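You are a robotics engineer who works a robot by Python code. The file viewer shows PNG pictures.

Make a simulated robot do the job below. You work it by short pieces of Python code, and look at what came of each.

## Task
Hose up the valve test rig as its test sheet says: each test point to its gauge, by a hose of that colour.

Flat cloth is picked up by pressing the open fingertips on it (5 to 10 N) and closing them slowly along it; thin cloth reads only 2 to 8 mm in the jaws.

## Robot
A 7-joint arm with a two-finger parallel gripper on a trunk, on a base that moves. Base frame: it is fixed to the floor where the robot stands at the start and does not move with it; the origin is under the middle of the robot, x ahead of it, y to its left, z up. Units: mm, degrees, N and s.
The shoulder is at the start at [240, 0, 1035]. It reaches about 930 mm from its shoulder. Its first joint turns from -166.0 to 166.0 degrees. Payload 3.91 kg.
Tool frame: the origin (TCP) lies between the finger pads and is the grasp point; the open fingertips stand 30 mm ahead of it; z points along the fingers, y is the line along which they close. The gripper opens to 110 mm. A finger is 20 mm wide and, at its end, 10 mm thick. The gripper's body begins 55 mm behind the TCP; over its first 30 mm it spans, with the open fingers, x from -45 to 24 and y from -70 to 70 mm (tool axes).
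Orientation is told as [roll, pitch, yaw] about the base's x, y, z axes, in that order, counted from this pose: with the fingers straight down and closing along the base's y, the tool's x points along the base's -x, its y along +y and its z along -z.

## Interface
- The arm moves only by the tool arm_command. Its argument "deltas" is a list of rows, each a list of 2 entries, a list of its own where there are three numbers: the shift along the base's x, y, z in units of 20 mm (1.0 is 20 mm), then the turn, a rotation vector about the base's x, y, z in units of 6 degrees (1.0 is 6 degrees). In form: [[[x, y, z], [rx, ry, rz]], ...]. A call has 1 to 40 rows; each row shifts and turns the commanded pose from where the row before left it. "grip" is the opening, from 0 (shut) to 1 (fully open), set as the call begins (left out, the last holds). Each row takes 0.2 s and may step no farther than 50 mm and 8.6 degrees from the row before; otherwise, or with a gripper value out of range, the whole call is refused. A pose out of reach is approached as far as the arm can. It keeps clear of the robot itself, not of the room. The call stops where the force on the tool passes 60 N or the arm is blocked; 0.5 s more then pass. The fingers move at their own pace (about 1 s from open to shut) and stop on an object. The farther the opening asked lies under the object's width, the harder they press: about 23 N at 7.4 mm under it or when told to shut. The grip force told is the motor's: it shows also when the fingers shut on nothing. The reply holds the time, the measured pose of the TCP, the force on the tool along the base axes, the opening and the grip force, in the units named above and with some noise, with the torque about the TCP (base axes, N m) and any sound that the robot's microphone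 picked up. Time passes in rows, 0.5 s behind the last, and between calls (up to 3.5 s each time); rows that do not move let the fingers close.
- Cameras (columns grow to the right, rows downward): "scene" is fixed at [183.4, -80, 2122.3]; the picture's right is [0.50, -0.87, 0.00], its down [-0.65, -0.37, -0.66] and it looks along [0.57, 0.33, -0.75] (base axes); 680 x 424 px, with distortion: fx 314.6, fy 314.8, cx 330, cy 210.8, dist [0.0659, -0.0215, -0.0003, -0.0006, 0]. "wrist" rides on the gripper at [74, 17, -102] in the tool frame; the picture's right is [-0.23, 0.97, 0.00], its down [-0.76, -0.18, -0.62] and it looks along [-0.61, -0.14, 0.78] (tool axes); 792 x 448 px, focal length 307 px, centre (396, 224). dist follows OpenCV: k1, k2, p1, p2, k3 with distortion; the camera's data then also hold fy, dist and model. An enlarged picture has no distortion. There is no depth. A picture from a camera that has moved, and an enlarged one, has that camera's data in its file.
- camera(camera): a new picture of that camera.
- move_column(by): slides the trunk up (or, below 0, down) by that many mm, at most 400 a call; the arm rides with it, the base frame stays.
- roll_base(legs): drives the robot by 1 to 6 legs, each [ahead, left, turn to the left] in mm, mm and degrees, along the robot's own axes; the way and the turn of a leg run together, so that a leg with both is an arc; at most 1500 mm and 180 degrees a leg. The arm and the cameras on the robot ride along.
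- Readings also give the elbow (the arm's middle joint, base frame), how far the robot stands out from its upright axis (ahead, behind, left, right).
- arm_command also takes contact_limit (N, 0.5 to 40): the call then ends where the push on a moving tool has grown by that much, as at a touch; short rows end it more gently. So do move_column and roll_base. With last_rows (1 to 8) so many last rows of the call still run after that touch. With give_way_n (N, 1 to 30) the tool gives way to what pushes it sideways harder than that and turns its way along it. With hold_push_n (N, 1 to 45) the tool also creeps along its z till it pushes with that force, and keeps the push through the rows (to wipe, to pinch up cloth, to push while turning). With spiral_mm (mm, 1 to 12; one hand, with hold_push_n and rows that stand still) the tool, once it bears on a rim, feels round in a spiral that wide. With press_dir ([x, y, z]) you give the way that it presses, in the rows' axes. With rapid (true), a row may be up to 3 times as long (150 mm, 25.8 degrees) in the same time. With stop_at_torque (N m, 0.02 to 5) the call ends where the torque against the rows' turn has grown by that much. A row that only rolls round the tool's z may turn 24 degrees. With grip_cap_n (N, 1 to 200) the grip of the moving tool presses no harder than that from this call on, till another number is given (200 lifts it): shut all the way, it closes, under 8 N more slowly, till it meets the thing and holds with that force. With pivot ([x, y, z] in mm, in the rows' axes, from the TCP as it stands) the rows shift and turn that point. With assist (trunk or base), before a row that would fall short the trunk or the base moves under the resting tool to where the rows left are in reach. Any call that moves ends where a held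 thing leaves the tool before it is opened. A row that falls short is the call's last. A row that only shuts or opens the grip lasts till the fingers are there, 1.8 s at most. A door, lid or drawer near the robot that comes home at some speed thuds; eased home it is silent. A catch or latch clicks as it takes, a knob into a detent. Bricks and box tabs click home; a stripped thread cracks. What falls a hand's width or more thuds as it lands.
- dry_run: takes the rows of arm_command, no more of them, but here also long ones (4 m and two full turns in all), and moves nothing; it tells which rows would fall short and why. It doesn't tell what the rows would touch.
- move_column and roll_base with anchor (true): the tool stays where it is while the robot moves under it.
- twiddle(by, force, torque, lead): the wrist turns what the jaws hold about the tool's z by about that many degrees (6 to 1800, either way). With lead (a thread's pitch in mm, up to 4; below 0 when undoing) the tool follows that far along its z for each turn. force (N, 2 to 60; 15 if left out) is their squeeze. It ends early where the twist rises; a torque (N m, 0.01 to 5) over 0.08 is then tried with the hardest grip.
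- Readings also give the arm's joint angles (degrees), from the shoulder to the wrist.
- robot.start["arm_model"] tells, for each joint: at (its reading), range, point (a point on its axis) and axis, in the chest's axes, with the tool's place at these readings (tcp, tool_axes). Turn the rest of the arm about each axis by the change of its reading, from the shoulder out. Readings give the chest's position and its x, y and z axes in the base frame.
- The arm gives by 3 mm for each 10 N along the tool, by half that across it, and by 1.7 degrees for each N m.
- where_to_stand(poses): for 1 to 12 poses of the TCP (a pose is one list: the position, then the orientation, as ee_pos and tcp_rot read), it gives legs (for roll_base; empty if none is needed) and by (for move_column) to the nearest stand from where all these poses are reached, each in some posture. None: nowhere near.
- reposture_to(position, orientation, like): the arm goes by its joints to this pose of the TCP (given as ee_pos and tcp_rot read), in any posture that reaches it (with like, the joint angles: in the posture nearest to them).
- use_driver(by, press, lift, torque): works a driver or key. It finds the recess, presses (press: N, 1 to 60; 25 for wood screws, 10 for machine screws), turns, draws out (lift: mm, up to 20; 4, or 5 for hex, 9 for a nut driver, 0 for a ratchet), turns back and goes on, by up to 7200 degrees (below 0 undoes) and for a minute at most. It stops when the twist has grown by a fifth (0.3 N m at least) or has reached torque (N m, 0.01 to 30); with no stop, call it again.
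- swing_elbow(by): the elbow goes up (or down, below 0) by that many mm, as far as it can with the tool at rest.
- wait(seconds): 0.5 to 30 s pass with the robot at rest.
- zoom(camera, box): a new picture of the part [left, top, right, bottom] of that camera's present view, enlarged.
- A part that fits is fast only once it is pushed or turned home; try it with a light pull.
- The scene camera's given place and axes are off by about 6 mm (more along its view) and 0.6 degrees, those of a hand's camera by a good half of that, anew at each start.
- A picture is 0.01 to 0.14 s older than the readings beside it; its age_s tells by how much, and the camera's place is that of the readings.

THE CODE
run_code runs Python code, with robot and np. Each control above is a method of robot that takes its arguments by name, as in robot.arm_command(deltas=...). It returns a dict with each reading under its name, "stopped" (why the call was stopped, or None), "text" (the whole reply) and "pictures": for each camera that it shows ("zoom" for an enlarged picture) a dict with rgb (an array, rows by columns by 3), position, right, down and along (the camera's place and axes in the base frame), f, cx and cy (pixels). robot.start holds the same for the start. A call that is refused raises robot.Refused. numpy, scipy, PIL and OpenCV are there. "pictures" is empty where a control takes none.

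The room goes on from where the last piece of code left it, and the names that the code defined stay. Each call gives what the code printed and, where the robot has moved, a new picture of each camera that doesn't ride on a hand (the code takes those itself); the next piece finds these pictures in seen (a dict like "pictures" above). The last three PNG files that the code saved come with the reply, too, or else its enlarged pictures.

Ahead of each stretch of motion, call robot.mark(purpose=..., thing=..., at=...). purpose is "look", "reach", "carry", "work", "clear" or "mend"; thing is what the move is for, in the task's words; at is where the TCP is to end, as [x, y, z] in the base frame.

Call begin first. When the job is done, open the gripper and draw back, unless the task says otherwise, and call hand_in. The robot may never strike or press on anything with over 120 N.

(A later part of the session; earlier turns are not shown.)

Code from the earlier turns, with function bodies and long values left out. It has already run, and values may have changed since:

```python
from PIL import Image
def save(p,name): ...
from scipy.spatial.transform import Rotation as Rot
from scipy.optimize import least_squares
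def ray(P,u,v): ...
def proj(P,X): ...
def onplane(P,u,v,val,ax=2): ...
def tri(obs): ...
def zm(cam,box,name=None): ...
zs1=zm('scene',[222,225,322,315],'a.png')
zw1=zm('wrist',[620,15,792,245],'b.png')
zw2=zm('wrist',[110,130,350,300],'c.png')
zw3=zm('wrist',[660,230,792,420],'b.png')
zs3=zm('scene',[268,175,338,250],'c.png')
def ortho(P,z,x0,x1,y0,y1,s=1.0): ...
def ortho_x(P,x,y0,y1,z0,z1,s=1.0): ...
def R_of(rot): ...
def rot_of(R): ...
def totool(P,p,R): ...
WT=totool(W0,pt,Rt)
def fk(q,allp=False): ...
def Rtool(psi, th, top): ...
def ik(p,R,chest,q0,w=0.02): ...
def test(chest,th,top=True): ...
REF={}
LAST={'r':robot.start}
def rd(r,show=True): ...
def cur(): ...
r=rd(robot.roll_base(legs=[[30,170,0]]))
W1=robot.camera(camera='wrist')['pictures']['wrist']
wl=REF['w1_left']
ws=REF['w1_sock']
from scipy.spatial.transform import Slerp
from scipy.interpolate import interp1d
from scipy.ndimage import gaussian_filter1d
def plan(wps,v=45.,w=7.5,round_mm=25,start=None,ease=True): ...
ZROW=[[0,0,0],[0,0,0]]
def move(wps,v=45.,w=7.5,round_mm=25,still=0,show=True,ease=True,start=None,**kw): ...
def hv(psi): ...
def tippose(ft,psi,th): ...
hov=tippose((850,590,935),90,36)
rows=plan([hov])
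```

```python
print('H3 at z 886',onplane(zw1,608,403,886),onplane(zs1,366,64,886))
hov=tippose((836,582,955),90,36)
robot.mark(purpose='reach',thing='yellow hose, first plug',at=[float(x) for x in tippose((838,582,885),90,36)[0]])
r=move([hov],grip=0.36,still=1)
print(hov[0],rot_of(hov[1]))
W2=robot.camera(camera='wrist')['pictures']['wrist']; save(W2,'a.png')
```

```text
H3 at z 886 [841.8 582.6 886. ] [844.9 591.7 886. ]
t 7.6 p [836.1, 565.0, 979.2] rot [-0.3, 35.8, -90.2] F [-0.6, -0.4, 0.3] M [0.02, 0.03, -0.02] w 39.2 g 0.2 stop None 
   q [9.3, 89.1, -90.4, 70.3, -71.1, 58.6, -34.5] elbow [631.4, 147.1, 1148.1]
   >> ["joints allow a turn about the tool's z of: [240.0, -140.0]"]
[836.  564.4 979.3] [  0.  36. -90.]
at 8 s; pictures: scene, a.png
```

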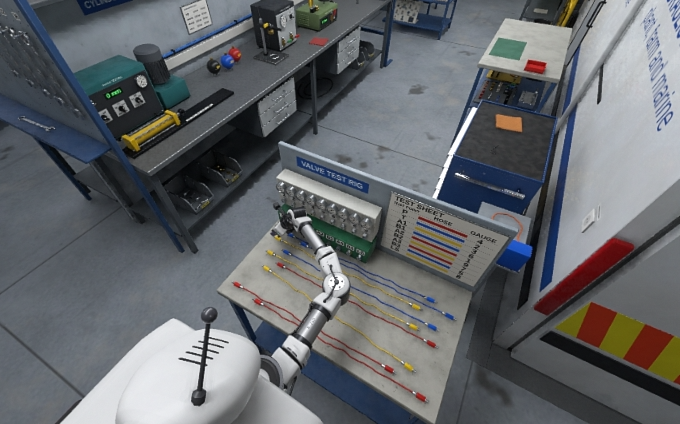

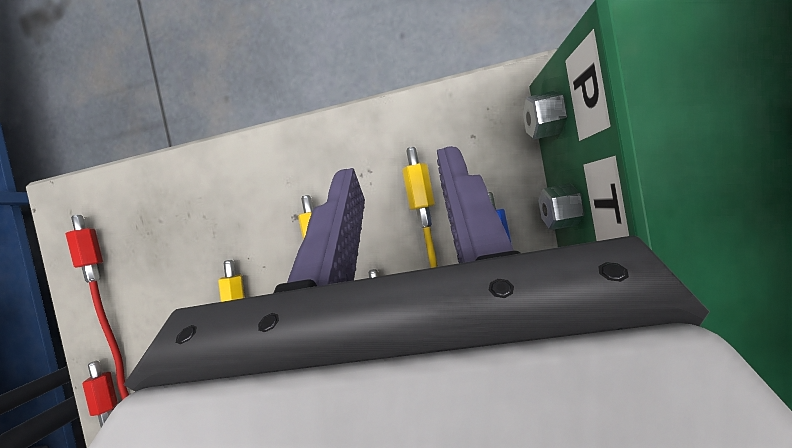

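```python
REF['w2_pose']=cur()
REF['w2_c']=zm('wrist',[285,130,505,255],'a.png')
REF['w2_s']=zm('wrist',[450,80,720,240],'b.png')
REF['w2_l']=zm('wrist',[20,200,400,420],'c.png')
```

```text
at 8 s; pictures: a.png, b.png, c.png
```

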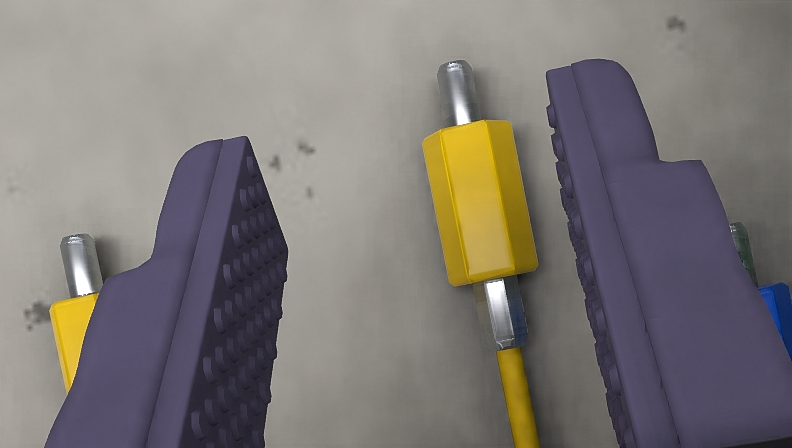

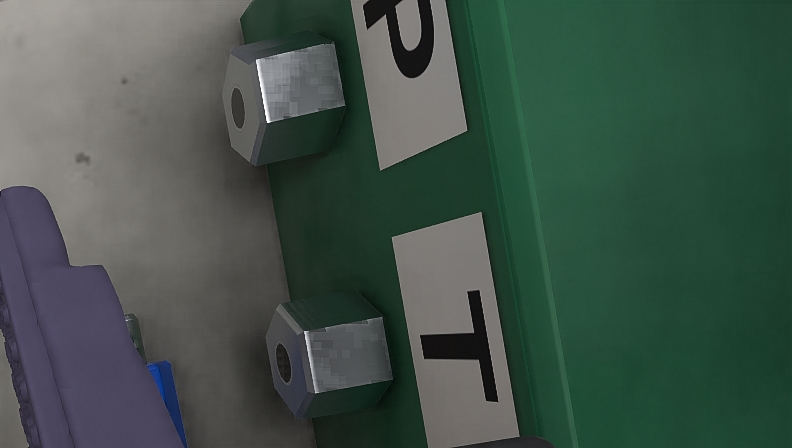

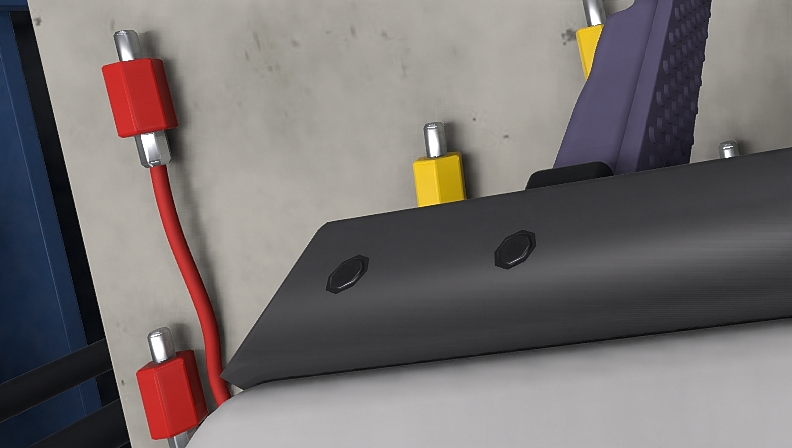

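```python
Image.fromarray(np.hstack([REF['w1_fL']['rgb'],REF['w1_fR']['rgb']])).save('a.png')
Image.fromarray(np.hstack([REF['s_rigL']['rgb'],REF['s_rigR']['rgb']])).save('b.png')
```

```text
at 8 s; pictures: a.png, b.png
```

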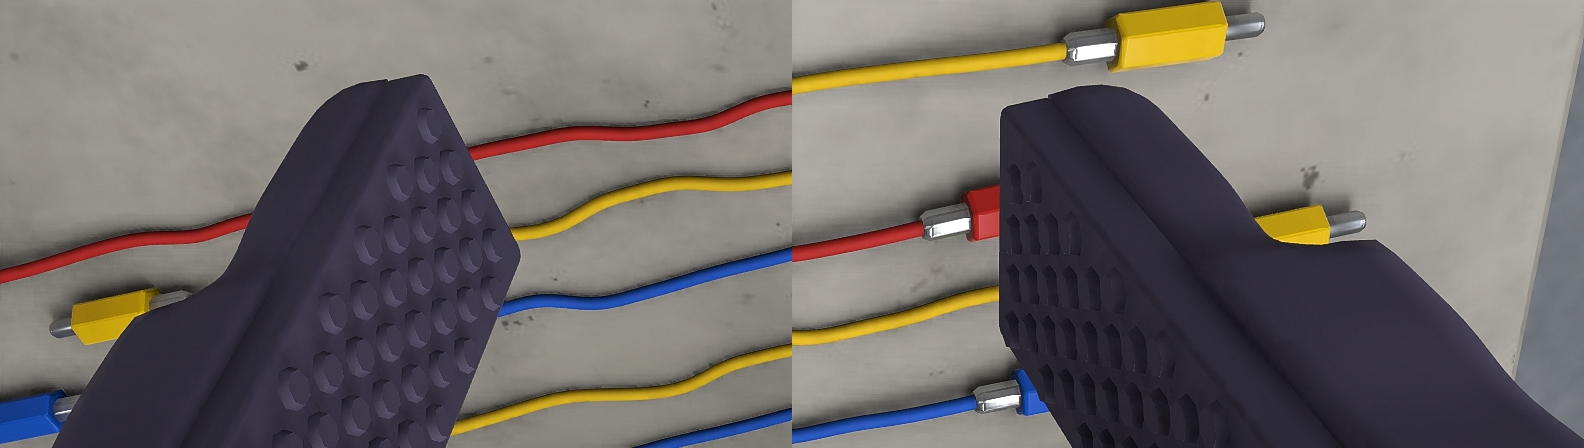

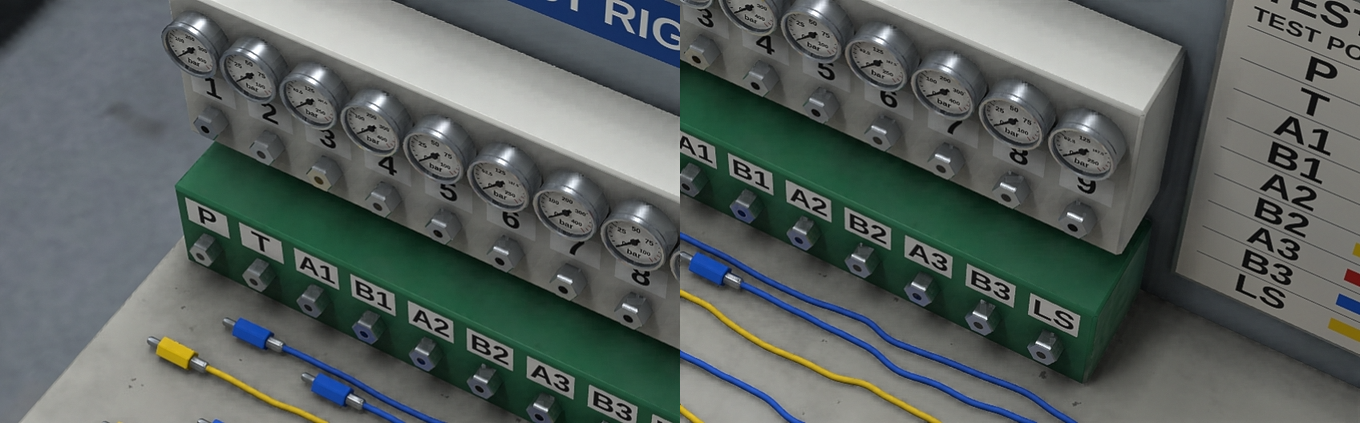

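```python
# camera nominal pose in tool frame
cr=np.array([-0.227,0.974,0.]);ca=np.array([-0.608,-0.139,0.781]);
WT1=totool(W1,*REF['w1_pose']);WT2=totool(W2,*REF['w2_pose'])
for Wx in (WT,WT1,WT2): print(np.round(Wx['position'],2).tolist(),np.round(Wx['right'],4).tolist(),np.round(Wx['along'],4).tolist())
def axes(P): return np.stack([P['right'],P['down'],P['along']],1)
CT_R=Rot.from_matrix(np.array([axes(w) for w in (WT,WT1,WT2)])).mean().as_matrix(); CT_p=np.mean([w['position'] for w in (WT,WT1,WT2)],0)
def corr(P,d,extra=None):
    # d: shift (cam axes, mm) and turn (cam axes, deg)
    A=axes(P);Q=dict(P);Q['position']=np.array(P['position'])+A@d[:3]
    A=A@Rot.from_rotvec(np.radians(d[3:6])).as_matrix()
    if extra is not None:
        Q['position']=Q['position']+extra[:3]; A=Rot.from_rotvec(np.radians(extra[3:6])).as_matrix()@A
    Q['right'],Q['down'],Q['along']=A.T;return Q
def astool(P):
    Q=dict(P);Q['position']=CT_p.copy();Q['right'],Q['down'],Q['along']=CT_R.T;return Q
w2c,w2s,w2l=REF['w2_c'],REF['w2_s'],REF['w2_l'];sL,sR=REF['s_rigL'],REF['s_rigR']
# obs: (point, view id, picture, u, v, sigma px)
OBS=[]
def add(pt,*ls):
    for (vid,P,u,v) in ls: OBS.append((pt,vid,P,u,v))
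add('t9',('s',zs1,249,347),('w0',zw1,619,51),('w1',wl,341,64),('w2',w2l,160,330))
add('t8',('s',zs1,153,267),('w1',wl,609,33),('w2',w2l,124,33))
add('t7',('s',zs1,292,191),('w0',zw1,643,247),('w1',wl,453,321),('w2',w2l,434,124))
add('t5',('s',zs1,308,120),('w0',zw1,658,321),('w1',wl,506,424),('w2',w2c,76,237))
add('t3',('s',zs1,346,54),('w0',zw1,641,397),('w2',w2c,454,62))
add('t6',('s',zs1,355,177),('w0',zw1,562,309),('w2',w2l,729,143))
add('sp1',('w0',zw1,636,304),('w1',wl,478,400),('w2',w2c,37,313))
add('L1',('s',zs3,221.5,267),('s',sL,199.5,253),('w0',zw3,600,74),('w2',w2s,237.5,107))
add('L2',('s',sL,254,279.5),('w2',w2s,283,363))
for k,uv,sv in zip(range(3,10),[(716,175),(600.5,195),(488,214.5),(378,234),(270,253.5),(164,271.5),(60.5,289)],[(sL,309,306),(sL,364.5,332.5),(sL,421,359),(sL,479.5,387),(sR,237.5,294),(sR,299,323),(sR,362,352)]):
    add('L%d'%k,('w1',ws,*uv),('s',*sv))
add('U1',('s',sL,204,129),('w0',zw3,735,243))
add('U2',('s',sL,261,154),('w0',zw3,647,254))
for k,sv in zip(range(3,10),[(sL,319,180),(sL,379,206),(sL,440,233),(sL,502,260),(sR,264.5,165),(sR,329.5,194),(sR,395.5,223.5)]): add('U%d'%k,('s',*sv))
FOBS=[(REF['w1_fL'],427,75,-1,1,110.1),(REF['w1_fL'],520,256,-1,-1,110.1),(REF['w1_fR'],209,106,1,1,110.1),(w2c,247,137,-1,1,39.2),(w2c,288,256,-1,-1,39.2),(w2c,547,70,1,1,39.2)]
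def BA():
    free=sorted({o[0] for o in OBS if o[0][0] not in 'LU'}); views=sorted({o[1] for o in OBS if o[1]!='s'})
    X0=[tri([(o[2],o[3],o[4]) for o in OBS if o[0]==k])[0] for k in free]
    x0=np.r_[np.zeros(12),[912,605,922,0,-53,0,28,0,128],[9,0.5,30],np.zeros(6*len(views)),np.ravel(X0)]
    def unpack(x):
        pts={k:x[24+6*len(views)+3*i:][:3] for i,k in enumerate(free)}
        for k in range(9):
            pts['L%d'%(k+1)]=x[12:15]+k*x[15:18]; pts['U%d'%(k+1)]=x[12:15]+k*x[15:18]+x[18:21]
        return pts,{v:x[24+6*i:30+6*i] for i,v in enumerate(views)}
    def f(x):
        pts,ex=unpack(x);res=[]
        for k,vid,P,u,v in OBS:
            Q=corr(P,x[6:12]) if vid=='s' else corr(P,x[:6],ex[vid])
            res+=list((proj(Q,pts[k])[0]-(u,v))/(1.0 if k[0] in 'LU' else 2.0))
        for P,u,v,sy,sx,wd in FOBS:
            Q=corr(astool(P),x[:6]); res+=list((proj(Q,[sx*x[21],sy*(wd/2+x[22]),x[23]])[0]-(u,v))/2.0)
        res+=list(x[:3]/3)+list(x[3:6]/0.3)+list(x[6:9]/6)+list(x[9:12]/0.6)+[(x[23]-30)/0.7,x[17]/0.05,x[19]/0.5]
        for v in views: res+=list(ex[v][:3]/(1.5 if v=='w0' else 0.5))+list(ex[v][3:]/0.1)
        return np.array(res)
    r=least_squares(f,x0,loss='soft_l1',f_scale=2); pts,ex=unpack(r.x)
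    sd=np.sqrt(np.diag(np.linalg.inv(r.jac.T@r.jac)))
    return r,pts,ex,sd
res,PT,EX,sd=BA()
with np.printoptions(precision=2):
    print('wrist',res.x[:6],sd[:6]);print('scene',res.x[6:12],sd[6:12]);print('rig',res.x[12:21],sd[12:21]);print('finger',res.x[21:24]);print(EX);print('rms',np.sqrt(np.mean(res.fun**2)),np.abs(res.fun).max())
for k,v in PT.items(): print(k,v)
DW=res.x[:6].copy();DS=res.x[6:12].copy()
```

```text
[73.48, 16.72, -101.9] [-0.2269, 0.9739, -0.0031] [-0.6084, -0.1392, 0.7814]
[73.18, 17.22, -102.1] [-0.2283, 0.9736, -0.0025] [-0.6084, -0.1405, 0.7811]
[74.32, 18.57, -100.98] [-0.2283, 0.9736, -0.0004] [-0.6061, -0.1418, 0.7826]
wrist [-2.41  0.77 -2.78  0.02  0.15  0.12] [0.36 0.59 0.92 0.15 0.12 0.09]
scene [-3.76  1.21  4.77 -0.15  0.3  -0.1 ] [4.91 4.83 3.2  0.19 0.19 0.16]
rig [911.47 604.22 923.11   0.36 -52.04   0.    29.51  -0.64 123.31] [0.75 0.77 1.63 0.16 0.12 0.05 0.82 0.51 0.91]
finger [ 9.81  1.02 29.94]
{'w0': array([ 0.26, -0.37,  0.05,  0.01, -0.02,  0.01]), 'w1': array([-0.1 ,  0.11,  0.08,  0.01,  0.  ,  0.1 ]), 'w2': array([ 0.07, -0.1 , -0.06,  0.  ,  0.03, -0.04])}
rms 2.6912478838934617 26.066030312062537
sp1 [743.1 577.6 881.1]
t3 [842.2 609.8 888. ]
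t5 [758.6 591.3 889.1]
t6 [769.4 521.6 826.7]
t7 [685.4 554.3 888.7]
t8 [557.  614.2 889. ]
t9 [540.8 489.3 888.3]
L1 [911.5 604.2 923.1]
U1 [ 941.   603.6 1046.4]
L2 [911.8 552.2 923.1]
U2 [ 941.3  551.5 1046.4]
L3 [912.2 500.1 923.1]
U3 [ 941.7  499.5 1046.4]
L4 [912.6 448.1 923.1]
U4 [ 942.1  447.5 1046.4]
L5 [912.9 396.1 923.1]
U5 [ 942.4  395.4 1046.4]
L6 [913.3 344.  923.1]
U6 [ 942.8  343.4 1046.4]
L7 [913.6 292.  923.1]
U7 [ 943.1  291.4 1046.4]
L8 [914.  240.  923.1]
U8 [ 943.5  239.3 1046.5]
L9 [914.4 187.9 923.1]
U9 [ 943.9  187.3 1046.5]
at 8 s; pictures: none, as the robot has not moved
```

```python
OBS=[o for o in OBS if not(o[0]=='t6' and o[1]=='w2')]
res,PT,EX,sd=BA()
with np.printoptions(precision=2):
    print('wrist',res.x[:6],sd[:6]);print('scene',res.x[6:12]);print('rig',res.x[12:21],sd[12:21]);print('finger',res.x[21:24]);print('rms',np.sqrt(np.mean(res.fun**2)),np.abs(res.fun).max())
DW=res.x[:6].copy();DS=res.x[6:12].copy()
for k in ('sp1','t3','t5','t6','t7','t8','t9'): print(k,PT[k])
for i in range(4):
    w=robot.camera(camera='wrist'); print(w['pictures']['wrist']['position'],np.round(w['pictures']['wrist']['along'],4).tolist(),w.get('ee_pos'),w.get('time_s'))
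print(w['text'])
print(W2['position'],w2c['position'],w2s['position'])
Q=corr(w2c,DW)
for nm,(u,v,z) in dict(tip=(454,62,888.5),fl=(423,139,888.5),fr=(511,121,888.5),bl=(450,285,888.5),br=(537,269,888.5),tfl=(440,129,896.5),tfr=(485,120,896.5),tbl=(468,282,896.5),tbr=(515,273,896.5),fer=(508,349,888.5),tipl=(439,90,888.5),tipr=(476,84,888.5),hl=(505,400,885),hr=(529,397,885)).items(): print(nm,onplane(Q,u,v,z))
```

```text
wrist [-2.5   0.7  -2.78  0.    0.18  0.13] [0.36 0.59 0.92 0.15 0.12 0.09]
scene [-3.61  0.8   4.6  -0.16  0.29 -0.09]
rig [911.45 604.2  923.35   0.35 -52.03   0.    29.43  -0.63 123.33] [0.75 0.77 1.61 0.16 0.12 0.05 0.81 0.51 0.89]
finger [ 9.82  1.03 29.98]
rms 0.5990779556685626 2.6584513716242952
sp1 [743.2 577.5 881.2]
t3 [842.3 609.7 888.3]
t5 [758.7 591.3 889.3]
t6 [726.5 511.  891. ]
t7 [685.5 554.3 888.8]
t8 [557.1 614.2 888.8]
t9 [540.9 489.4 888.3]
[ 855.2  566.2 1104.5] [-0.146, -0.0337, -0.9887] None None
[ 855.2  566.2 1104.5] [-0.146, -0.0337, -0.9887] None None
[ 855.2  566.2 1104.5] [-0.146, -0.0337, -0.9887] None None
[ 855.2  566.2 1104.5] [-0.146, -0.0337, -0.9887] None None
taken
[ 855.2  566.2 1104.5] [ 855.2  566.2 1104.5] [ 855.2  566.2 1104.5]
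tip [842.3 609.8 888.5]
fl [833.4 596.3 888.5]
fr [851.1 596.1 888.5]
bl [833.3 566.8 888.5]
br [850.8 566.7 888.5]
tfl [837.7 596.3 896.5]
tfr [846.4 596.2 896.5]
tbl [837.5 566.7 896.5]
tbr [846.7 566.7 896.5]
fer [842.3 552.2 888.5]
tipl [838.4 605.  888.5]
tipr [845.7 604.6 888.5]
hl [839.6 541.9 885. ]
hr [844.5 541.6 885. ]
at 8 s; pictures: none, as the robot has not moved
```

```python
TH=36
r=move([tippose((842.1,581.5,894),90,TH)],v=25,show=True)
r=move([tippose((842.1,581.5,883),90,TH)],v=1.5,ease=False,contact_limit=2.5,start=tippose((842.1,581.5,894),90,TH))
def ftip():
    p,R=cur();return p+30*R[:,2]
print(ftip())
W=robot.camera(camera='wrist')['pictures']['wrist']; save(W,'a.png')
z=zm('wrist',[285,110,505,235],'b.png')
```

```text
t 8.8 p [841.5, 563.8, 918.2] rot [0.5, 36.2, -89.8] F [-0.2, -0.2, -0.1] M [0.01, 0.05, 0.02] w 39.2 g 0.0 stop None 
   q [8.7, 84.2, -92.8, 68.1, -73.4, 54.8, -37.9] elbow [629.7, 153.8, 1116.1]
   >> ["joints allow a turn about the tool's z of: [250.0, -130.0]"]
t 11.0 p [841.4, 564.5, 910.4] rot [0.5, 36.2, -89.8] F [-0.6, -1.2, 0.4] M [-0.01, 0.0, 0.01] w 39.4 g 0.0 stop stopped in row 8: the force on the tool changed by as much as was asked; the commanded pose now lies on the row's line, as far along as the tool got 
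   q [8.6, 83.5, -93.1, 67.9, -73.7, 54.4, -38.2] elbow [629.4, 152.3, 1114.4]
   >> ["joints allow a turn about the tool's z of: [250.0, -130.0]", "stopped in row 8: the force on the tool changed by as much as was asked; the commanded pose now lies on the row's line, as far along as the tool got"]
[841.6 582.2 886.2]
at 11 s; pictures: scene, a.png, b.png
```

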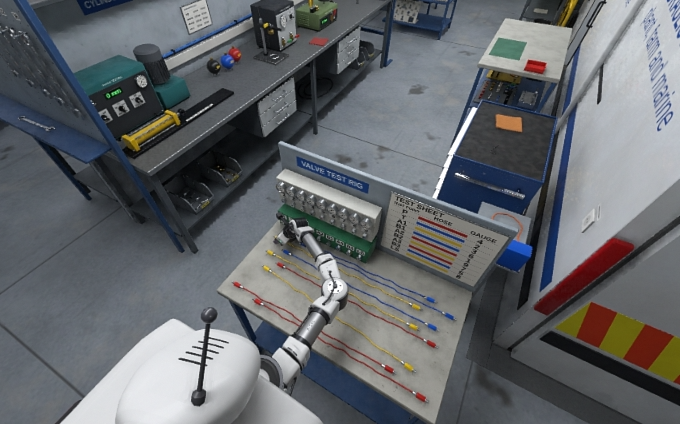

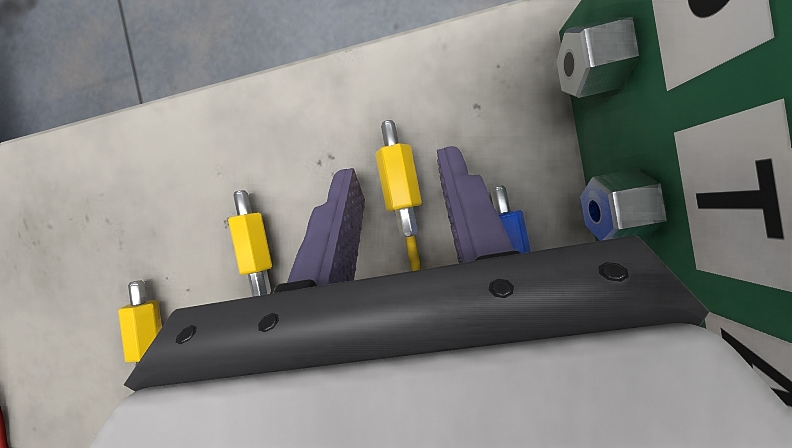

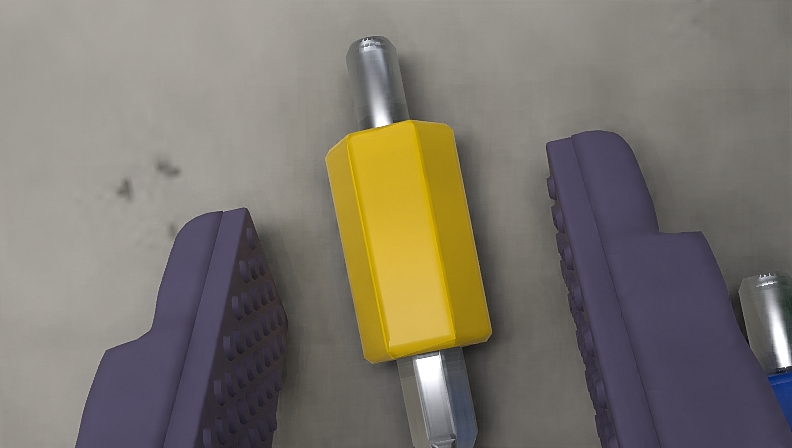

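```python
REF['w3_c']=z; REF['w3_s']=zm('wrist',[480,0,792,260]); REF['w3_pose']=cur(); W3=W
CMD={'p':cur()[0],'R':R_of([0.3,36.2,-89.8])}
CAL=[(WT['position'],axes(WT)),(WT1['position'],axes(WT1)),(WT2['position'],axes(WT2))]
def move(wps,v=45.,w=7.5,round_mm=25,still=0,show=True,ease=True,pre=0,**kw):
    rows=[ZROW]*pre+(plan(wps,v,w,round_mm,ease=ease,start=(CMD['p'],CMD['R'])) if wps else [])+[ZROW]*still
    assert len(rows)<=40,len(rows)
    r=rd(robot.arm_command(deltas=rows,**kw),show)
    if r['stopped'] or 'short' in r['text'] or 'hold_push_n' in kw or 'give_way_n' in kw:
        p,R=cur()
        # commanded pose: nearest point of the planned path
        pp=CMD['p'].copy();RR=CMD['R'];best=(1e9,)
        for row in rows:
            for s in range(10):
                pp=pp+np.array(row[0])*2;RR=Rot.from_rotvec(np.radians(np.array(row[1])*0.6)).as_matrix()@RR
                d=np.linalg.norm(pp-p)+100*Rot.from_matrix(RR@R.T).magnitude()
                if d<best[0]: best=(d,pp.copy(),RR)
        if best[0]<4 and 'hold_push_n' not in kw and 'give_way_n' not in kw: CMD['p'],CMD['R']=best[1],best[2]
        else: CMD['p'],CMD['R']=p,(best[2] if Rot.from_matrix(best[2]@R.T).magnitude()<0.03 else R)
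    elif wps: CMD['p'],CMD['R']=np.array(wps[-1][0],float),wps[-1][1]
    return r
def wcam(name=None):
    P=robot.camera(camera='wrist')['pictures']['wrist']
    T=totool(P,*cur()); CAL.append((T['position'],axes(T)))
    if name: save(P,name)
    return P
ZG=887.3
r=move([tippose((842.1,581.5,ZG),90,TH)],v=3,ease=False,still=4,grip=0)
W=wcam('a.png'); z=zm('wrist',[330,110,470,250],'b.png'); REF['w4_c']=z; REF['w4_pose']=cur()
print(CAL[-1][0])
```

```text
t 12.1 p [842.4, 563.7, 911.0] rot [0.4, 36.0, -89.8] F [0.2, 0.5, 0.2] M [0.01, 0.0, -0.04] w 16.7 g 23.1 stop None 
   q [8.6, 83.6, -93.0, 67.6, -73.5, 54.5, -38.4] elbow [628.9, 150.9, 1113.5]
   >> ['mean force: [-0.02, -0.01, -0.11]', "joints allow a turn about the tool's z of: [250.0, -130.0]"]
[  75.8   19.1 -100.7]
at 12 s; pictures: scene, a.png, b.png
```

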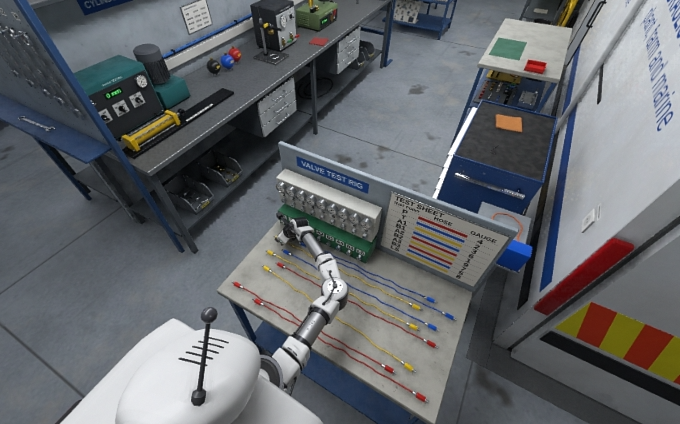

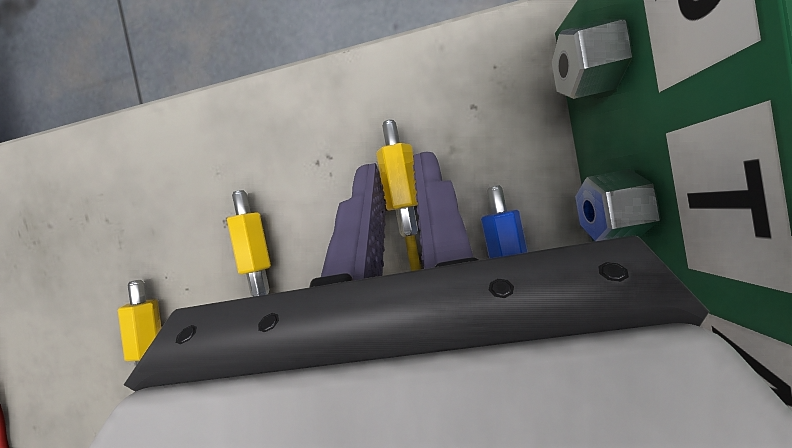

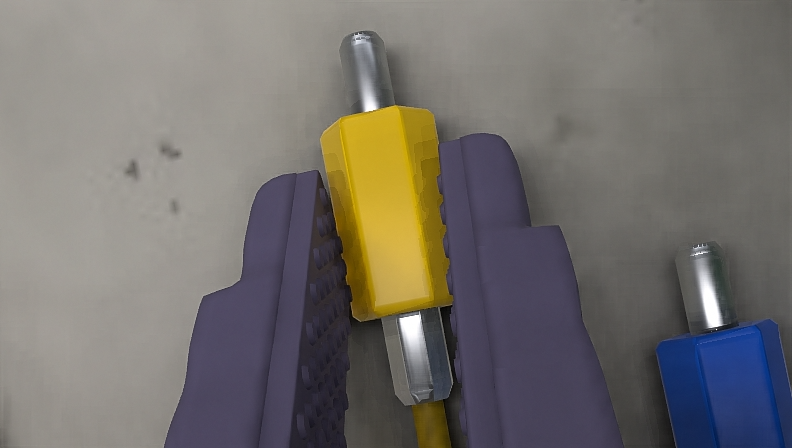

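```python
W4=W
for nm,Wx in (('W3',W3),('W4',W4)):
    print(nm,proj(corr(Wx,DW),[PT['t5'],PT['t7'],PT['L1'],PT['L2']]).round(1).tolist())
Q=corr(REF['w4_c'],DW)
for nm,(u,v,z) in dict(tip=(361,32,888.5),tfl=(341,118,896.5),tfr=(398,106,896.5),tbl=(377,313,896.5),tbr=(434,302,896.5),h1tip=(698,243,888.5)).items(): print(nm,onplane(Q,u,v,z))
pre=tippose((872,188,922.3),0,TH)
robot.mark(purpose='carry',thing='yellow hose to test point LS',at=[float(x) for x in tippose((899,188,922.3),0,TH)[0]])
r=move([tippose((838,560,975),85,TH),tippose((825,380,1020),45,TH),tippose((835,205,950),3,TH),pre],v=36,round_mm=30,still=1)
W=wcam('a.png'); z=zm('wrist',[310,40,490,220],'b.png'); zs=zm('scene',[215,205,475,405],'c.png')
```

```text
W3 [[239.2, 191.6], [134.8, 281.7], [569.5, 64.2], [595.4, 212.0]]
W4 [[237.9, 194.8], [134.2, 284.4], [564.1, 70.0], [590.0, 215.9]]
tip [844.5 611.6 888.5]
tfl [840.1 597.7 896.5]
tfr [848.6 597.7 896.5]
tbl [839.9 568.8 896.5]
tbr [848.4 568.8 896.5]
h1tip [888.1 570.1 888.5]
t 15.9 p [855.5, 186.2, 944.3] rot [0.3, 36.1, -179.9] F [0.2, -0.6, -0.3] M [-0.01, -0.02, -0.02] w 16.7 g 22.9 stop None 
   q [51.1, 101.2, -104.9, 111.0, -121.0, 57.0, 73.8] elbow [518.5, -84.3, 1219.9]
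   >> ["joints allow a turn about the tool's z of: [150.0, -260.0]"]
at 16 s; pictures: scene, a.png, b.png, c.png
```

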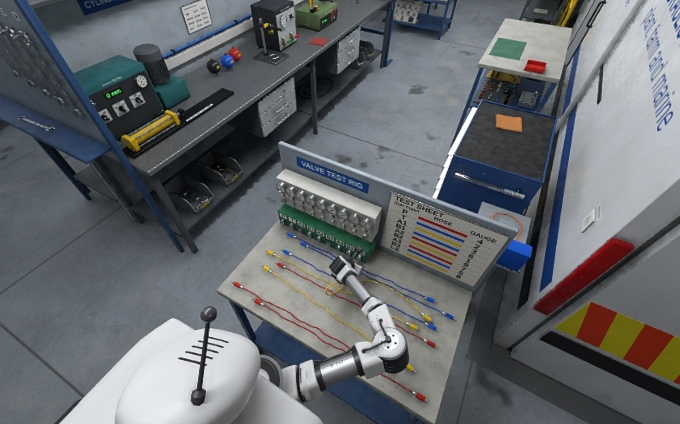

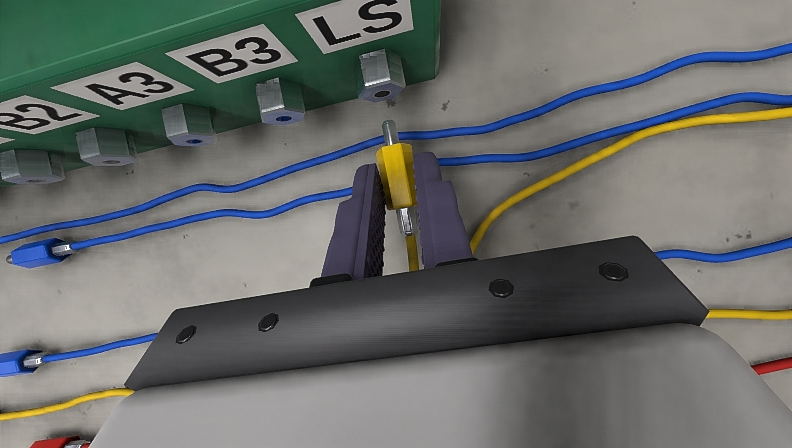

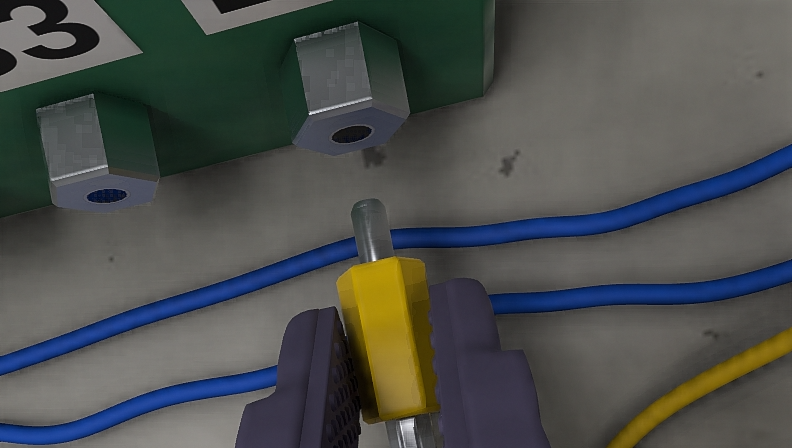

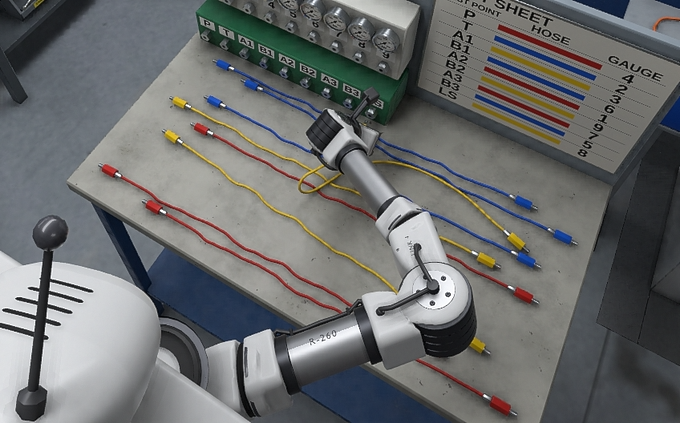

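```python
W5=W; z5=z; REF['w5_pose']=cur()
Q=corr(z5,DW)
for nm,(u,v) in dict(hole=(351.5,133.5),hl=(331,139),hr=(372,129),tl=(307,122),tr=(372,106),r=(409,117),l=(293,148),bl=(333,155),br=(389,141),B3=(106,196)).items(): print(nm,onplane(Q,u,v,914.3,0))
for nm,(u,v) in dict(tl=(307,122),tr=(372,106),bl=(293,37),br=(358,21)).items(): print(nm,onplane(Q,u,v,933.3,2))
print('holes on z', onplane(Q,351.5,133.5,923.3),onplane(Q,106,196,923.3),'tip',onplane(Q,367,200,923.3))
za=zm('wrist',[255,35,519,184],'a.png'); zb=zm('wrist',[0,60,264,209],'b.png'); zc=zm('wrist',[330,110,470,250],'c.png')
REF['w5_a'],REF['w5_b'],REF['w5_c']=za,zb,zc
d=np.abs(zc['rgb'].astype(int)-REF['w4_c']['rgb']).astype(np.uint8)
Image.fromarray(np.hstack([zc['rgb'][:,250:550],REF['w4_c']['rgb'][:,250:550],d[:,250:550]])).resize((1800,896)).save('c.png')
```

```text
hole [914.3 188.9 920.8]
hl [914.3 193.2 920.6]
hr [914.3 184.7 920.5]
tl [914.3 195.6 931.1]
tr [914.3 183.2 931. ]
r [914.3 177.1 921.9]
l [914.3 201.  920.7]
bl [914.3 194.5 912. ]
br [914.3 182.3 912.2]
B3 [914.3 242.2 919.7]
tl [913.4 195.3 933.3]
tr [913.3 183.  933.3]
bl [928.9 194.9 933.3]
br [928.7 182.7 933.3]
holes on z [913.3 188.6 923.3] [912.9 240.6 923.3] tip [900.1 188.1 923.3]
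at 16 s; pictures: a.png, b.png, c.png
```

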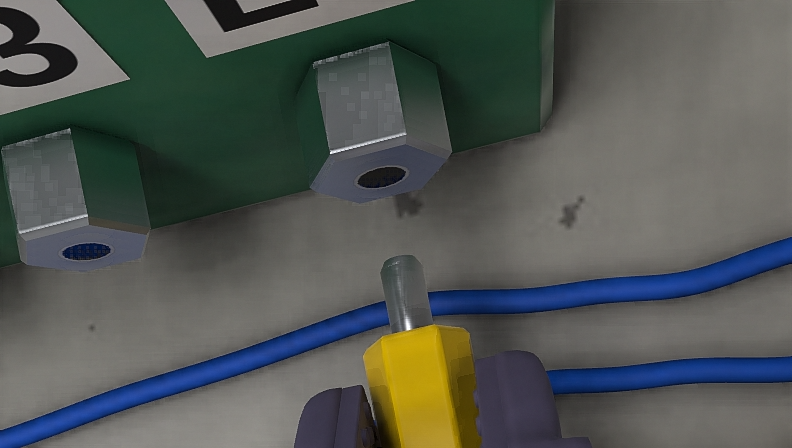

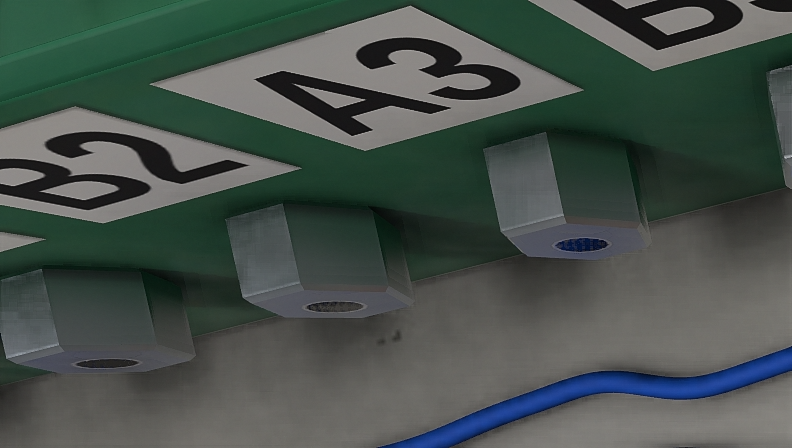

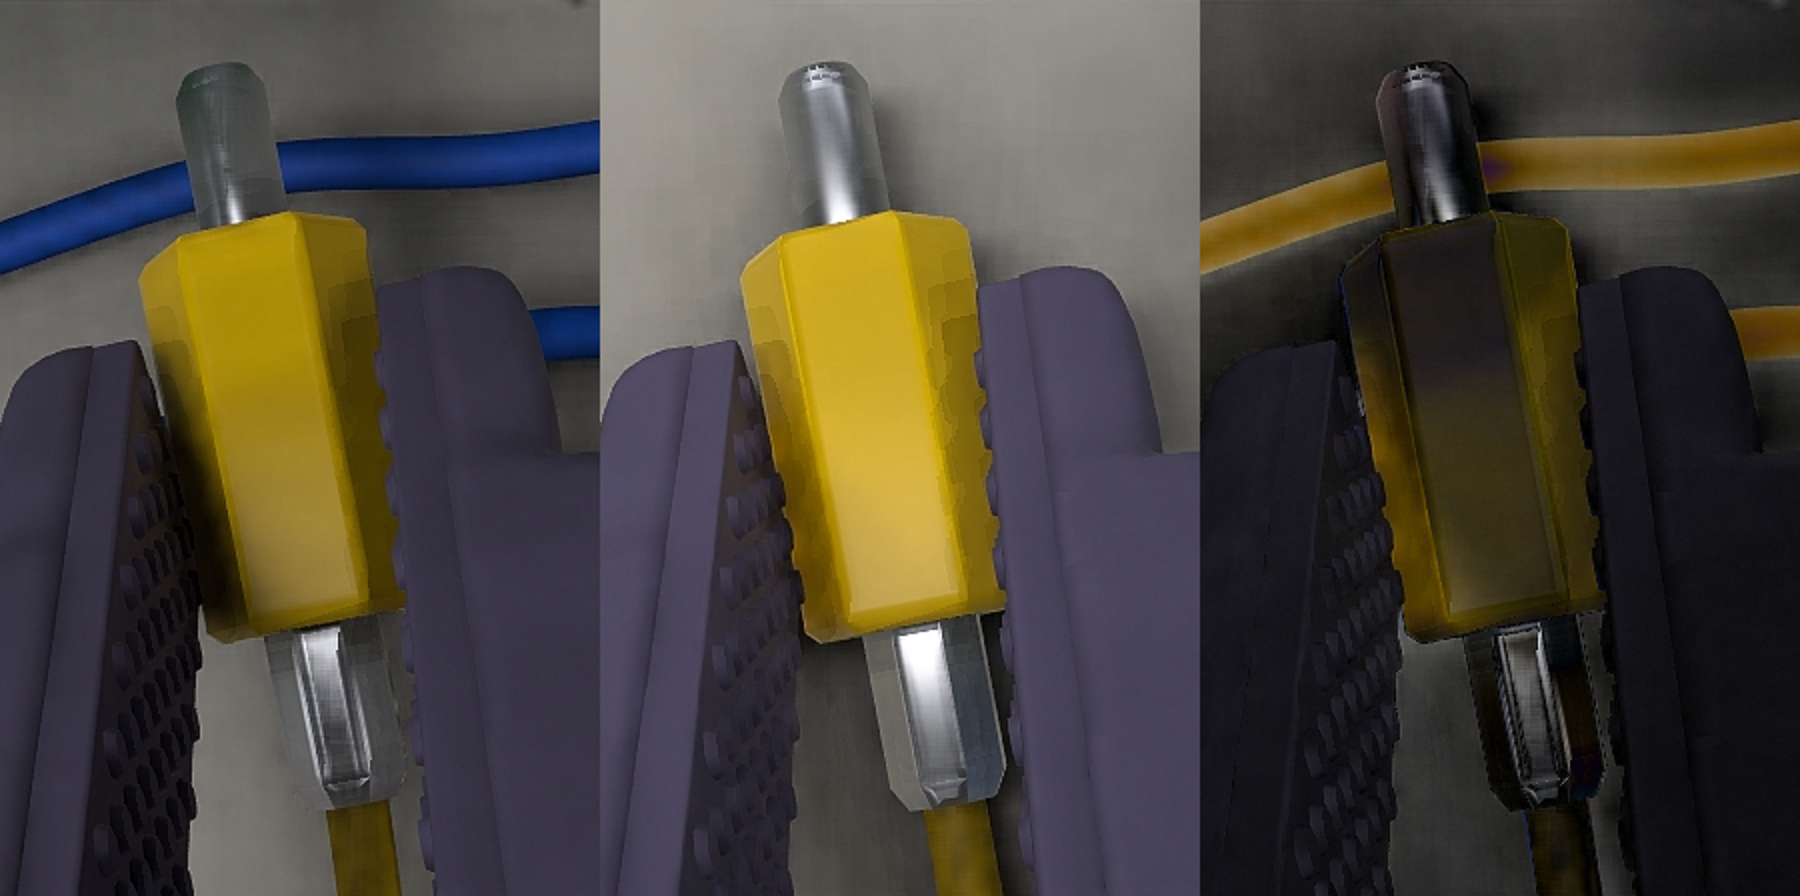

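```python
def camfrom(P,p,R):
    Q=dict(P);Q['position']=p+R@CT_p;Q['right'],Q['down'],Q['along']=(R@CT_R).T;return corr(Q,DW)
SOCK={k:np.array([911.6,604.2,923.3])+np.array([0.25,-52.0,0])*(int(k[1])-1)+(np.array([29.5,0,123.3]) if k[0]=='U' else 0) for k in PT if k[0] in 'LU'}
def fit_tool(obs):
    p0,R0_=CMD['p'],CMD['R']
    def f(x):
        R=Rot.from_rotvec(np.radians(x[3:])).as_matrix()@R0_
        return np.r_[np.ravel([(proj(camfrom(P,p0+x[:3],R),SOCK[k])[0]-(u,v))/0.7 for k,P,u,v in obs]),x[:3]/3,x[3:]/0.4]
    r=least_squares(f,np.zeros(6));x=r.x
    return p0+x[:3],Rot.from_rotvec(np.radians(x[3:])).as_matrix()@R0_,x,r.fun[:-6]*0.7
pv,Rv,x,e=fit_tool([('L9',za,382,177),('L8',za,86,251),('L7',zb,581,245),('L6',zb,335,307),('L5',zb,107,364)])
with np.printoptions(precision=2): print(x,e,pv,cur()[0],CMD['p'])
# plug tip in tool frame
pg,Rg=tippose((0,0,0),0,TH)
Qg=camfrom(zc,pg,Rg)
with np.printoptions(precision=2):
    tipg=onplane(Qg,360,32,1.0);print('tip rel fingertip',tipg,[onplane(Qg,u,v,9.0) for u,v in[(340,118),(396,106),(377,312),(434,301)]])
    tipT=Rg.T@(tipg-pg); print('tip world',pv+Rv@tipT,'socket',SOCK['L9'])
```

```text
[ 0.97 -0.09 -1.16  0.05  0.01  0.06] [-0.14 -0.14  0.13  0.49  0.39 -0.45 -0.65 -0.11  0.27  0.2 ] [855.34 187.91 945.41] [855.5 186.2 944.3] [854.37 188.   946.57]
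tip rel fingertip [27.98 -0.39  1.  ] [array([14.07,  4.08,  9.  ]), array([14.  , -4.33,  9.  ]), array([-14.85,   4.09,   9.  ]), array([-14.86,  -4.49,   9.  ])]
tip world [900.95 187.59 922.13] socket [913.6 188.2 923.3]
at 16 s; pictures: none, as the robot has not moved
```

```python
p0,Rc=CMD['p'].copy(),CMD['R']
robot.mark(purpose='work',thing='yellow hose plug into test point LS',at=[float(v) for v in p0+[27,0.6,1.3]])
r=move([(p0+[7,0.6,1.4],Rc),(p0+[29,0.6,1.4],Rc)],v=3,round_mm=0,ease=False,contact_limit=12)
print(CMD['p']-p0,cur()[0]-p0)
W=wcam(); z=zm('wrist',[300,70,500,250],'b.png')
```

```text
t 18.2 p [879.6, 187.4, 946.3] rot [0.4, 35.6, -179.9] F [-8.4, -3.5, -5.9] M [-0.01, 0.11, -0.02] w 16.7 g 22.8 stop None 
   q [48.1, 101.7, -105.3, 105.2, -117.5, 55.6, 70.3] elbow [533.9, -66.8, 1216.8]
   >> ["joints allow a turn about the tool's z of: [150.0, -250.0]", 'heard: snap']
[29.   0.6  1.4] [25.2 -0.6 -0.3]
at 18 s; pictures: scene, b.png
```

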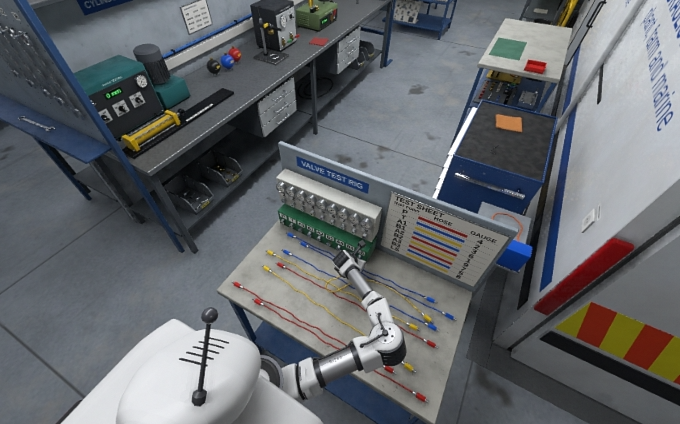

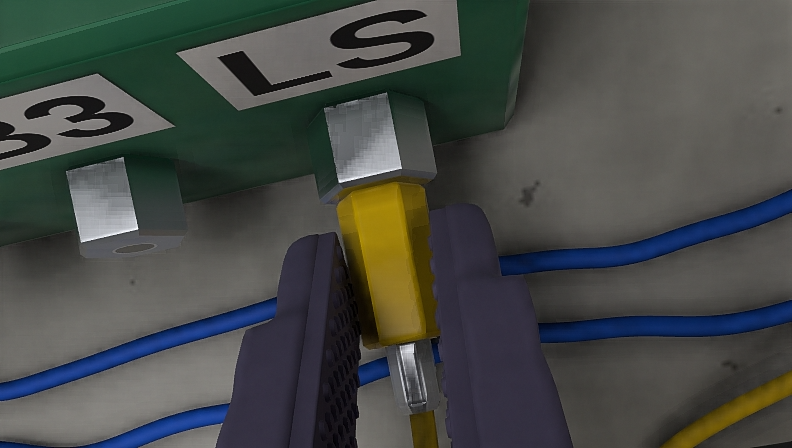

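```python
r=move([(p0+[26.0,0.1,0.6],Rc)],v=1.5,ease=False,still=2)
W=wcam(); z=zm('wrist',[300,70,500,250],'b.png')
```

```text
t 19.3 p [879.5, 187.3, 946.1] rot [0.2, 35.8, -179.8] F [-0.9, -0.7, -2.6] M [-0.05, 0.08, -0.01] w 16.7 g 22.7 stop None 
   q [48.4, 101.6, -105.3, 105.4, -118.0, 55.4, 70.5] elbow [529.9, -72.4, 1219.1]
   >> ['mean force: [-1.06, -0.72, -2.68]', "joints allow a turn about the tool's z of: [150.0, -250.0]"]
at 19 s; pictures: scene, b.png
```

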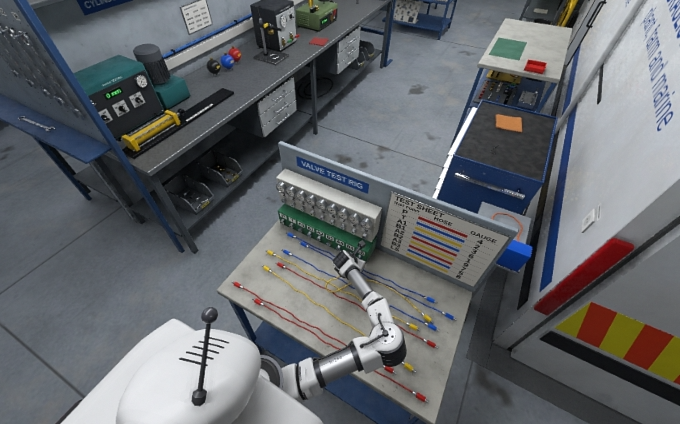

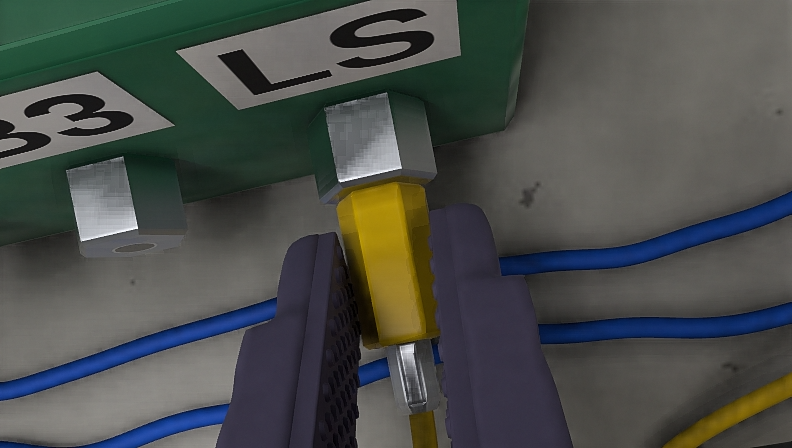

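```python
r=move([(p0+[24.0,0.0,0.0],Rc)],v=2,ease=False,still=2)
W=wcam(); z=zm('wrist',[300,70,500,250],'b.png')
zs=zm('scene',[255,205,455,355],'c.png')
```

```text
t 20.2 p [879.4, 187.3, 946.0] rot [0.3, 36.0, -179.8] F [5.0, 1.1, -2.9] M [-0.02, 0.11, -0.04] w 16.7 g 22.7 stop None 
   q [48.5, 101.6, -105.3, 105.6, -118.3, 55.3, 70.7] elbow [531.1, -72.8, 1215.7]
   >> ['mean force: [5.14, -0.01, -2.72]', "joints allow a turn about the tool's z of: [150.0, -250.0]"]
at 20 s; pictures: scene, b.png, c.png
```

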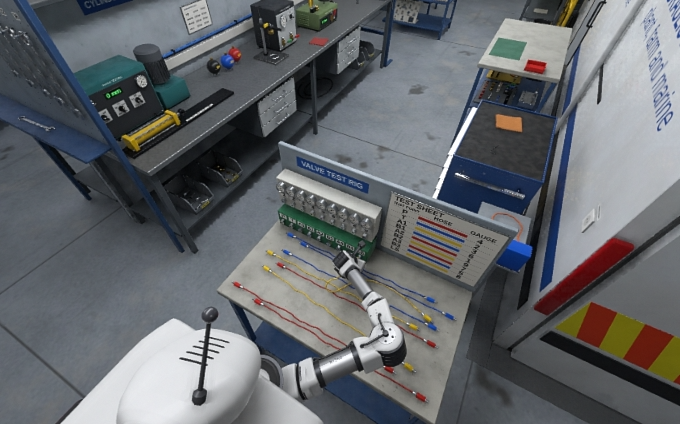

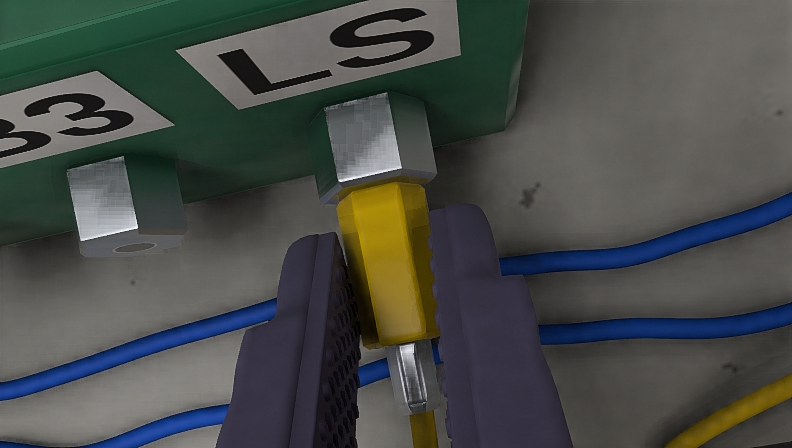

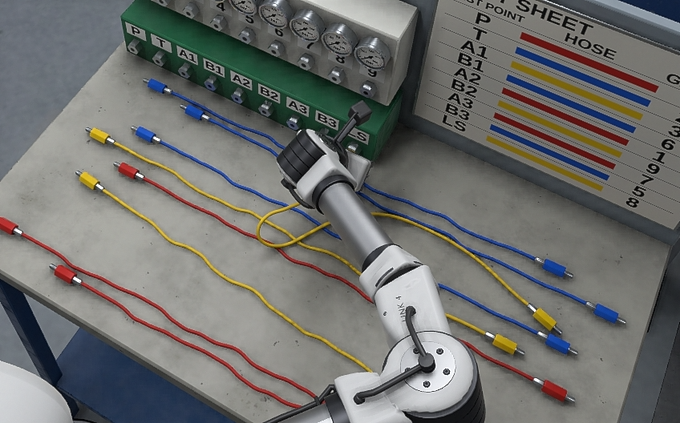

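```python
HOME_L9=np.array([897.6,188.0,921.6])
def boxpts(x,y,z,n=5):
    g=np.meshgrid(np.linspace(*x,n),np.linspace(*y,n*2),np.linspace(*z,n),indexing='ij');return np.stack([a.ravel() for a in g],1)
def grip_pts(w):
    parts={'rail':boxpts((-45,24),(-55,55),(-85,-55),7),'house':boxpts((-45,26),(-58,58),(-140,-85)),'cam':boxpts((55,105),(-5,39),(-135,-95))}
    parts['tipR']=boxpts((-10,10),(w/2,w/2+10),(2,30));parts['tipL']=parts['tipR']*[1,-1,1]
    parts['fR']=boxpts((-10,10),(w/2,w/2+15),(-55,2),8);parts['fL']=parts['fR']*[1,-1,1]
    return parts
RIG={'green':((927,1030),(150,637),(880,978)),'white':((956,1030),(150,637),(1015,1170)),'gauges':((933,960),(160,632),(1085,1145))}
for k,s in SOCK.items(): RIG[k]=((s[0],s[0]+16),(s[1]-12.5,s[1]+12.5),(s[2]-11,s[2]+11))
PLUGGED={'L9':'H3'}
def clearance(p,R,w,skip=()):
    out=[];B=dict(RIG)
    for k in PLUGGED: s=SOCK[k];B['plug'+k]=((s[0]-46,s[0]),(s[1]-9,s[1]+9),(s[2]-9,s[2]+9))
    for nm,P in grip_pts(w).items():
        X=P@R.T+p
        for k,b in B.items():
            if k in skip: continue
            b=np.array(b,float);d=np.maximum(b[:,0]-X,X-b[:,1]);dd=np.linalg.norm(np.maximum(d,0),axis=1)+np.minimum(d.max(1),0)
            out.append((round(float(dd.min()),1),nm,k))
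    return sorted(out)[:4]
for psi in (70,65,60):
    for th in (36,42): print(psi,th,clearance(*tippose((885,540,887.5),psi,th),34))
for x,psi in ((866,80),(862,85),(873,75),(873,70)): print(x,psi,clearance(*tippose((x,540,887.5),psi,36),34))
```

```text
70 36 [(0.8, 'rail', 'green'), (2.9, 'fR', 'L3'), (3.0, 'rail', 'L4'), (8.1, 'tipR', 'L3')]
70 42 [(1.8, 'rail', 'L4'), (2.8, 'fR', 'L3'), (3.7, 'rail', 'green'), (7.9, 'tipR', 'L3')]
65 36 [(4.1, 'fR', 'L3'), (5.1, 'rail', 'green'), (9.1, 'tipR', 'L3'), (10.3, 'rail', 'L4')]
65 42 [(4.1, 'fR', 'L3'), (8.6, 'rail', 'L4'), (8.7, 'rail', 'green'), (9.3, 'tipR', 'L3')]
60 36 [(5.2, 'fR', 'L3'), (9.6, 'rail', 'green'), (10.3, 'tipR', 'L3'), (14.6, 'tipR', 'green')]
60 42 [(5.3, 'fR', 'L3'), (10.2, 'tipR', 'L3'), (13.9, 'rail', 'green'), (14.9, 'tipR', 'green')]
866 80 [(6.0, 'rail', 'L4'), (12.1, 'rail', 'green'), (16.2, 'house', 'green'), (18.2, 'fR', 'L3')]
862 85 [(3.1, 'rail', 'L4'), (12.9, 'rail', 'green'), (13.8, 'house', 'green'), (19.1, 'rail', 'L3')]
873 75 [(6.6, 'rail', 'L4'), (8.8, 'rail', 'green'), (12.9, 'fR', 'L3'), (15.6, 'house', 'green')]
873 70 [(12.8, 'rail', 'green'), (14.1, 'fR', 'L3'), (14.1, 'rail', 'L4'), (18.0, 'tipR', 'L2')]
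at 20 s; pictures: none, as the robot has not moved
```

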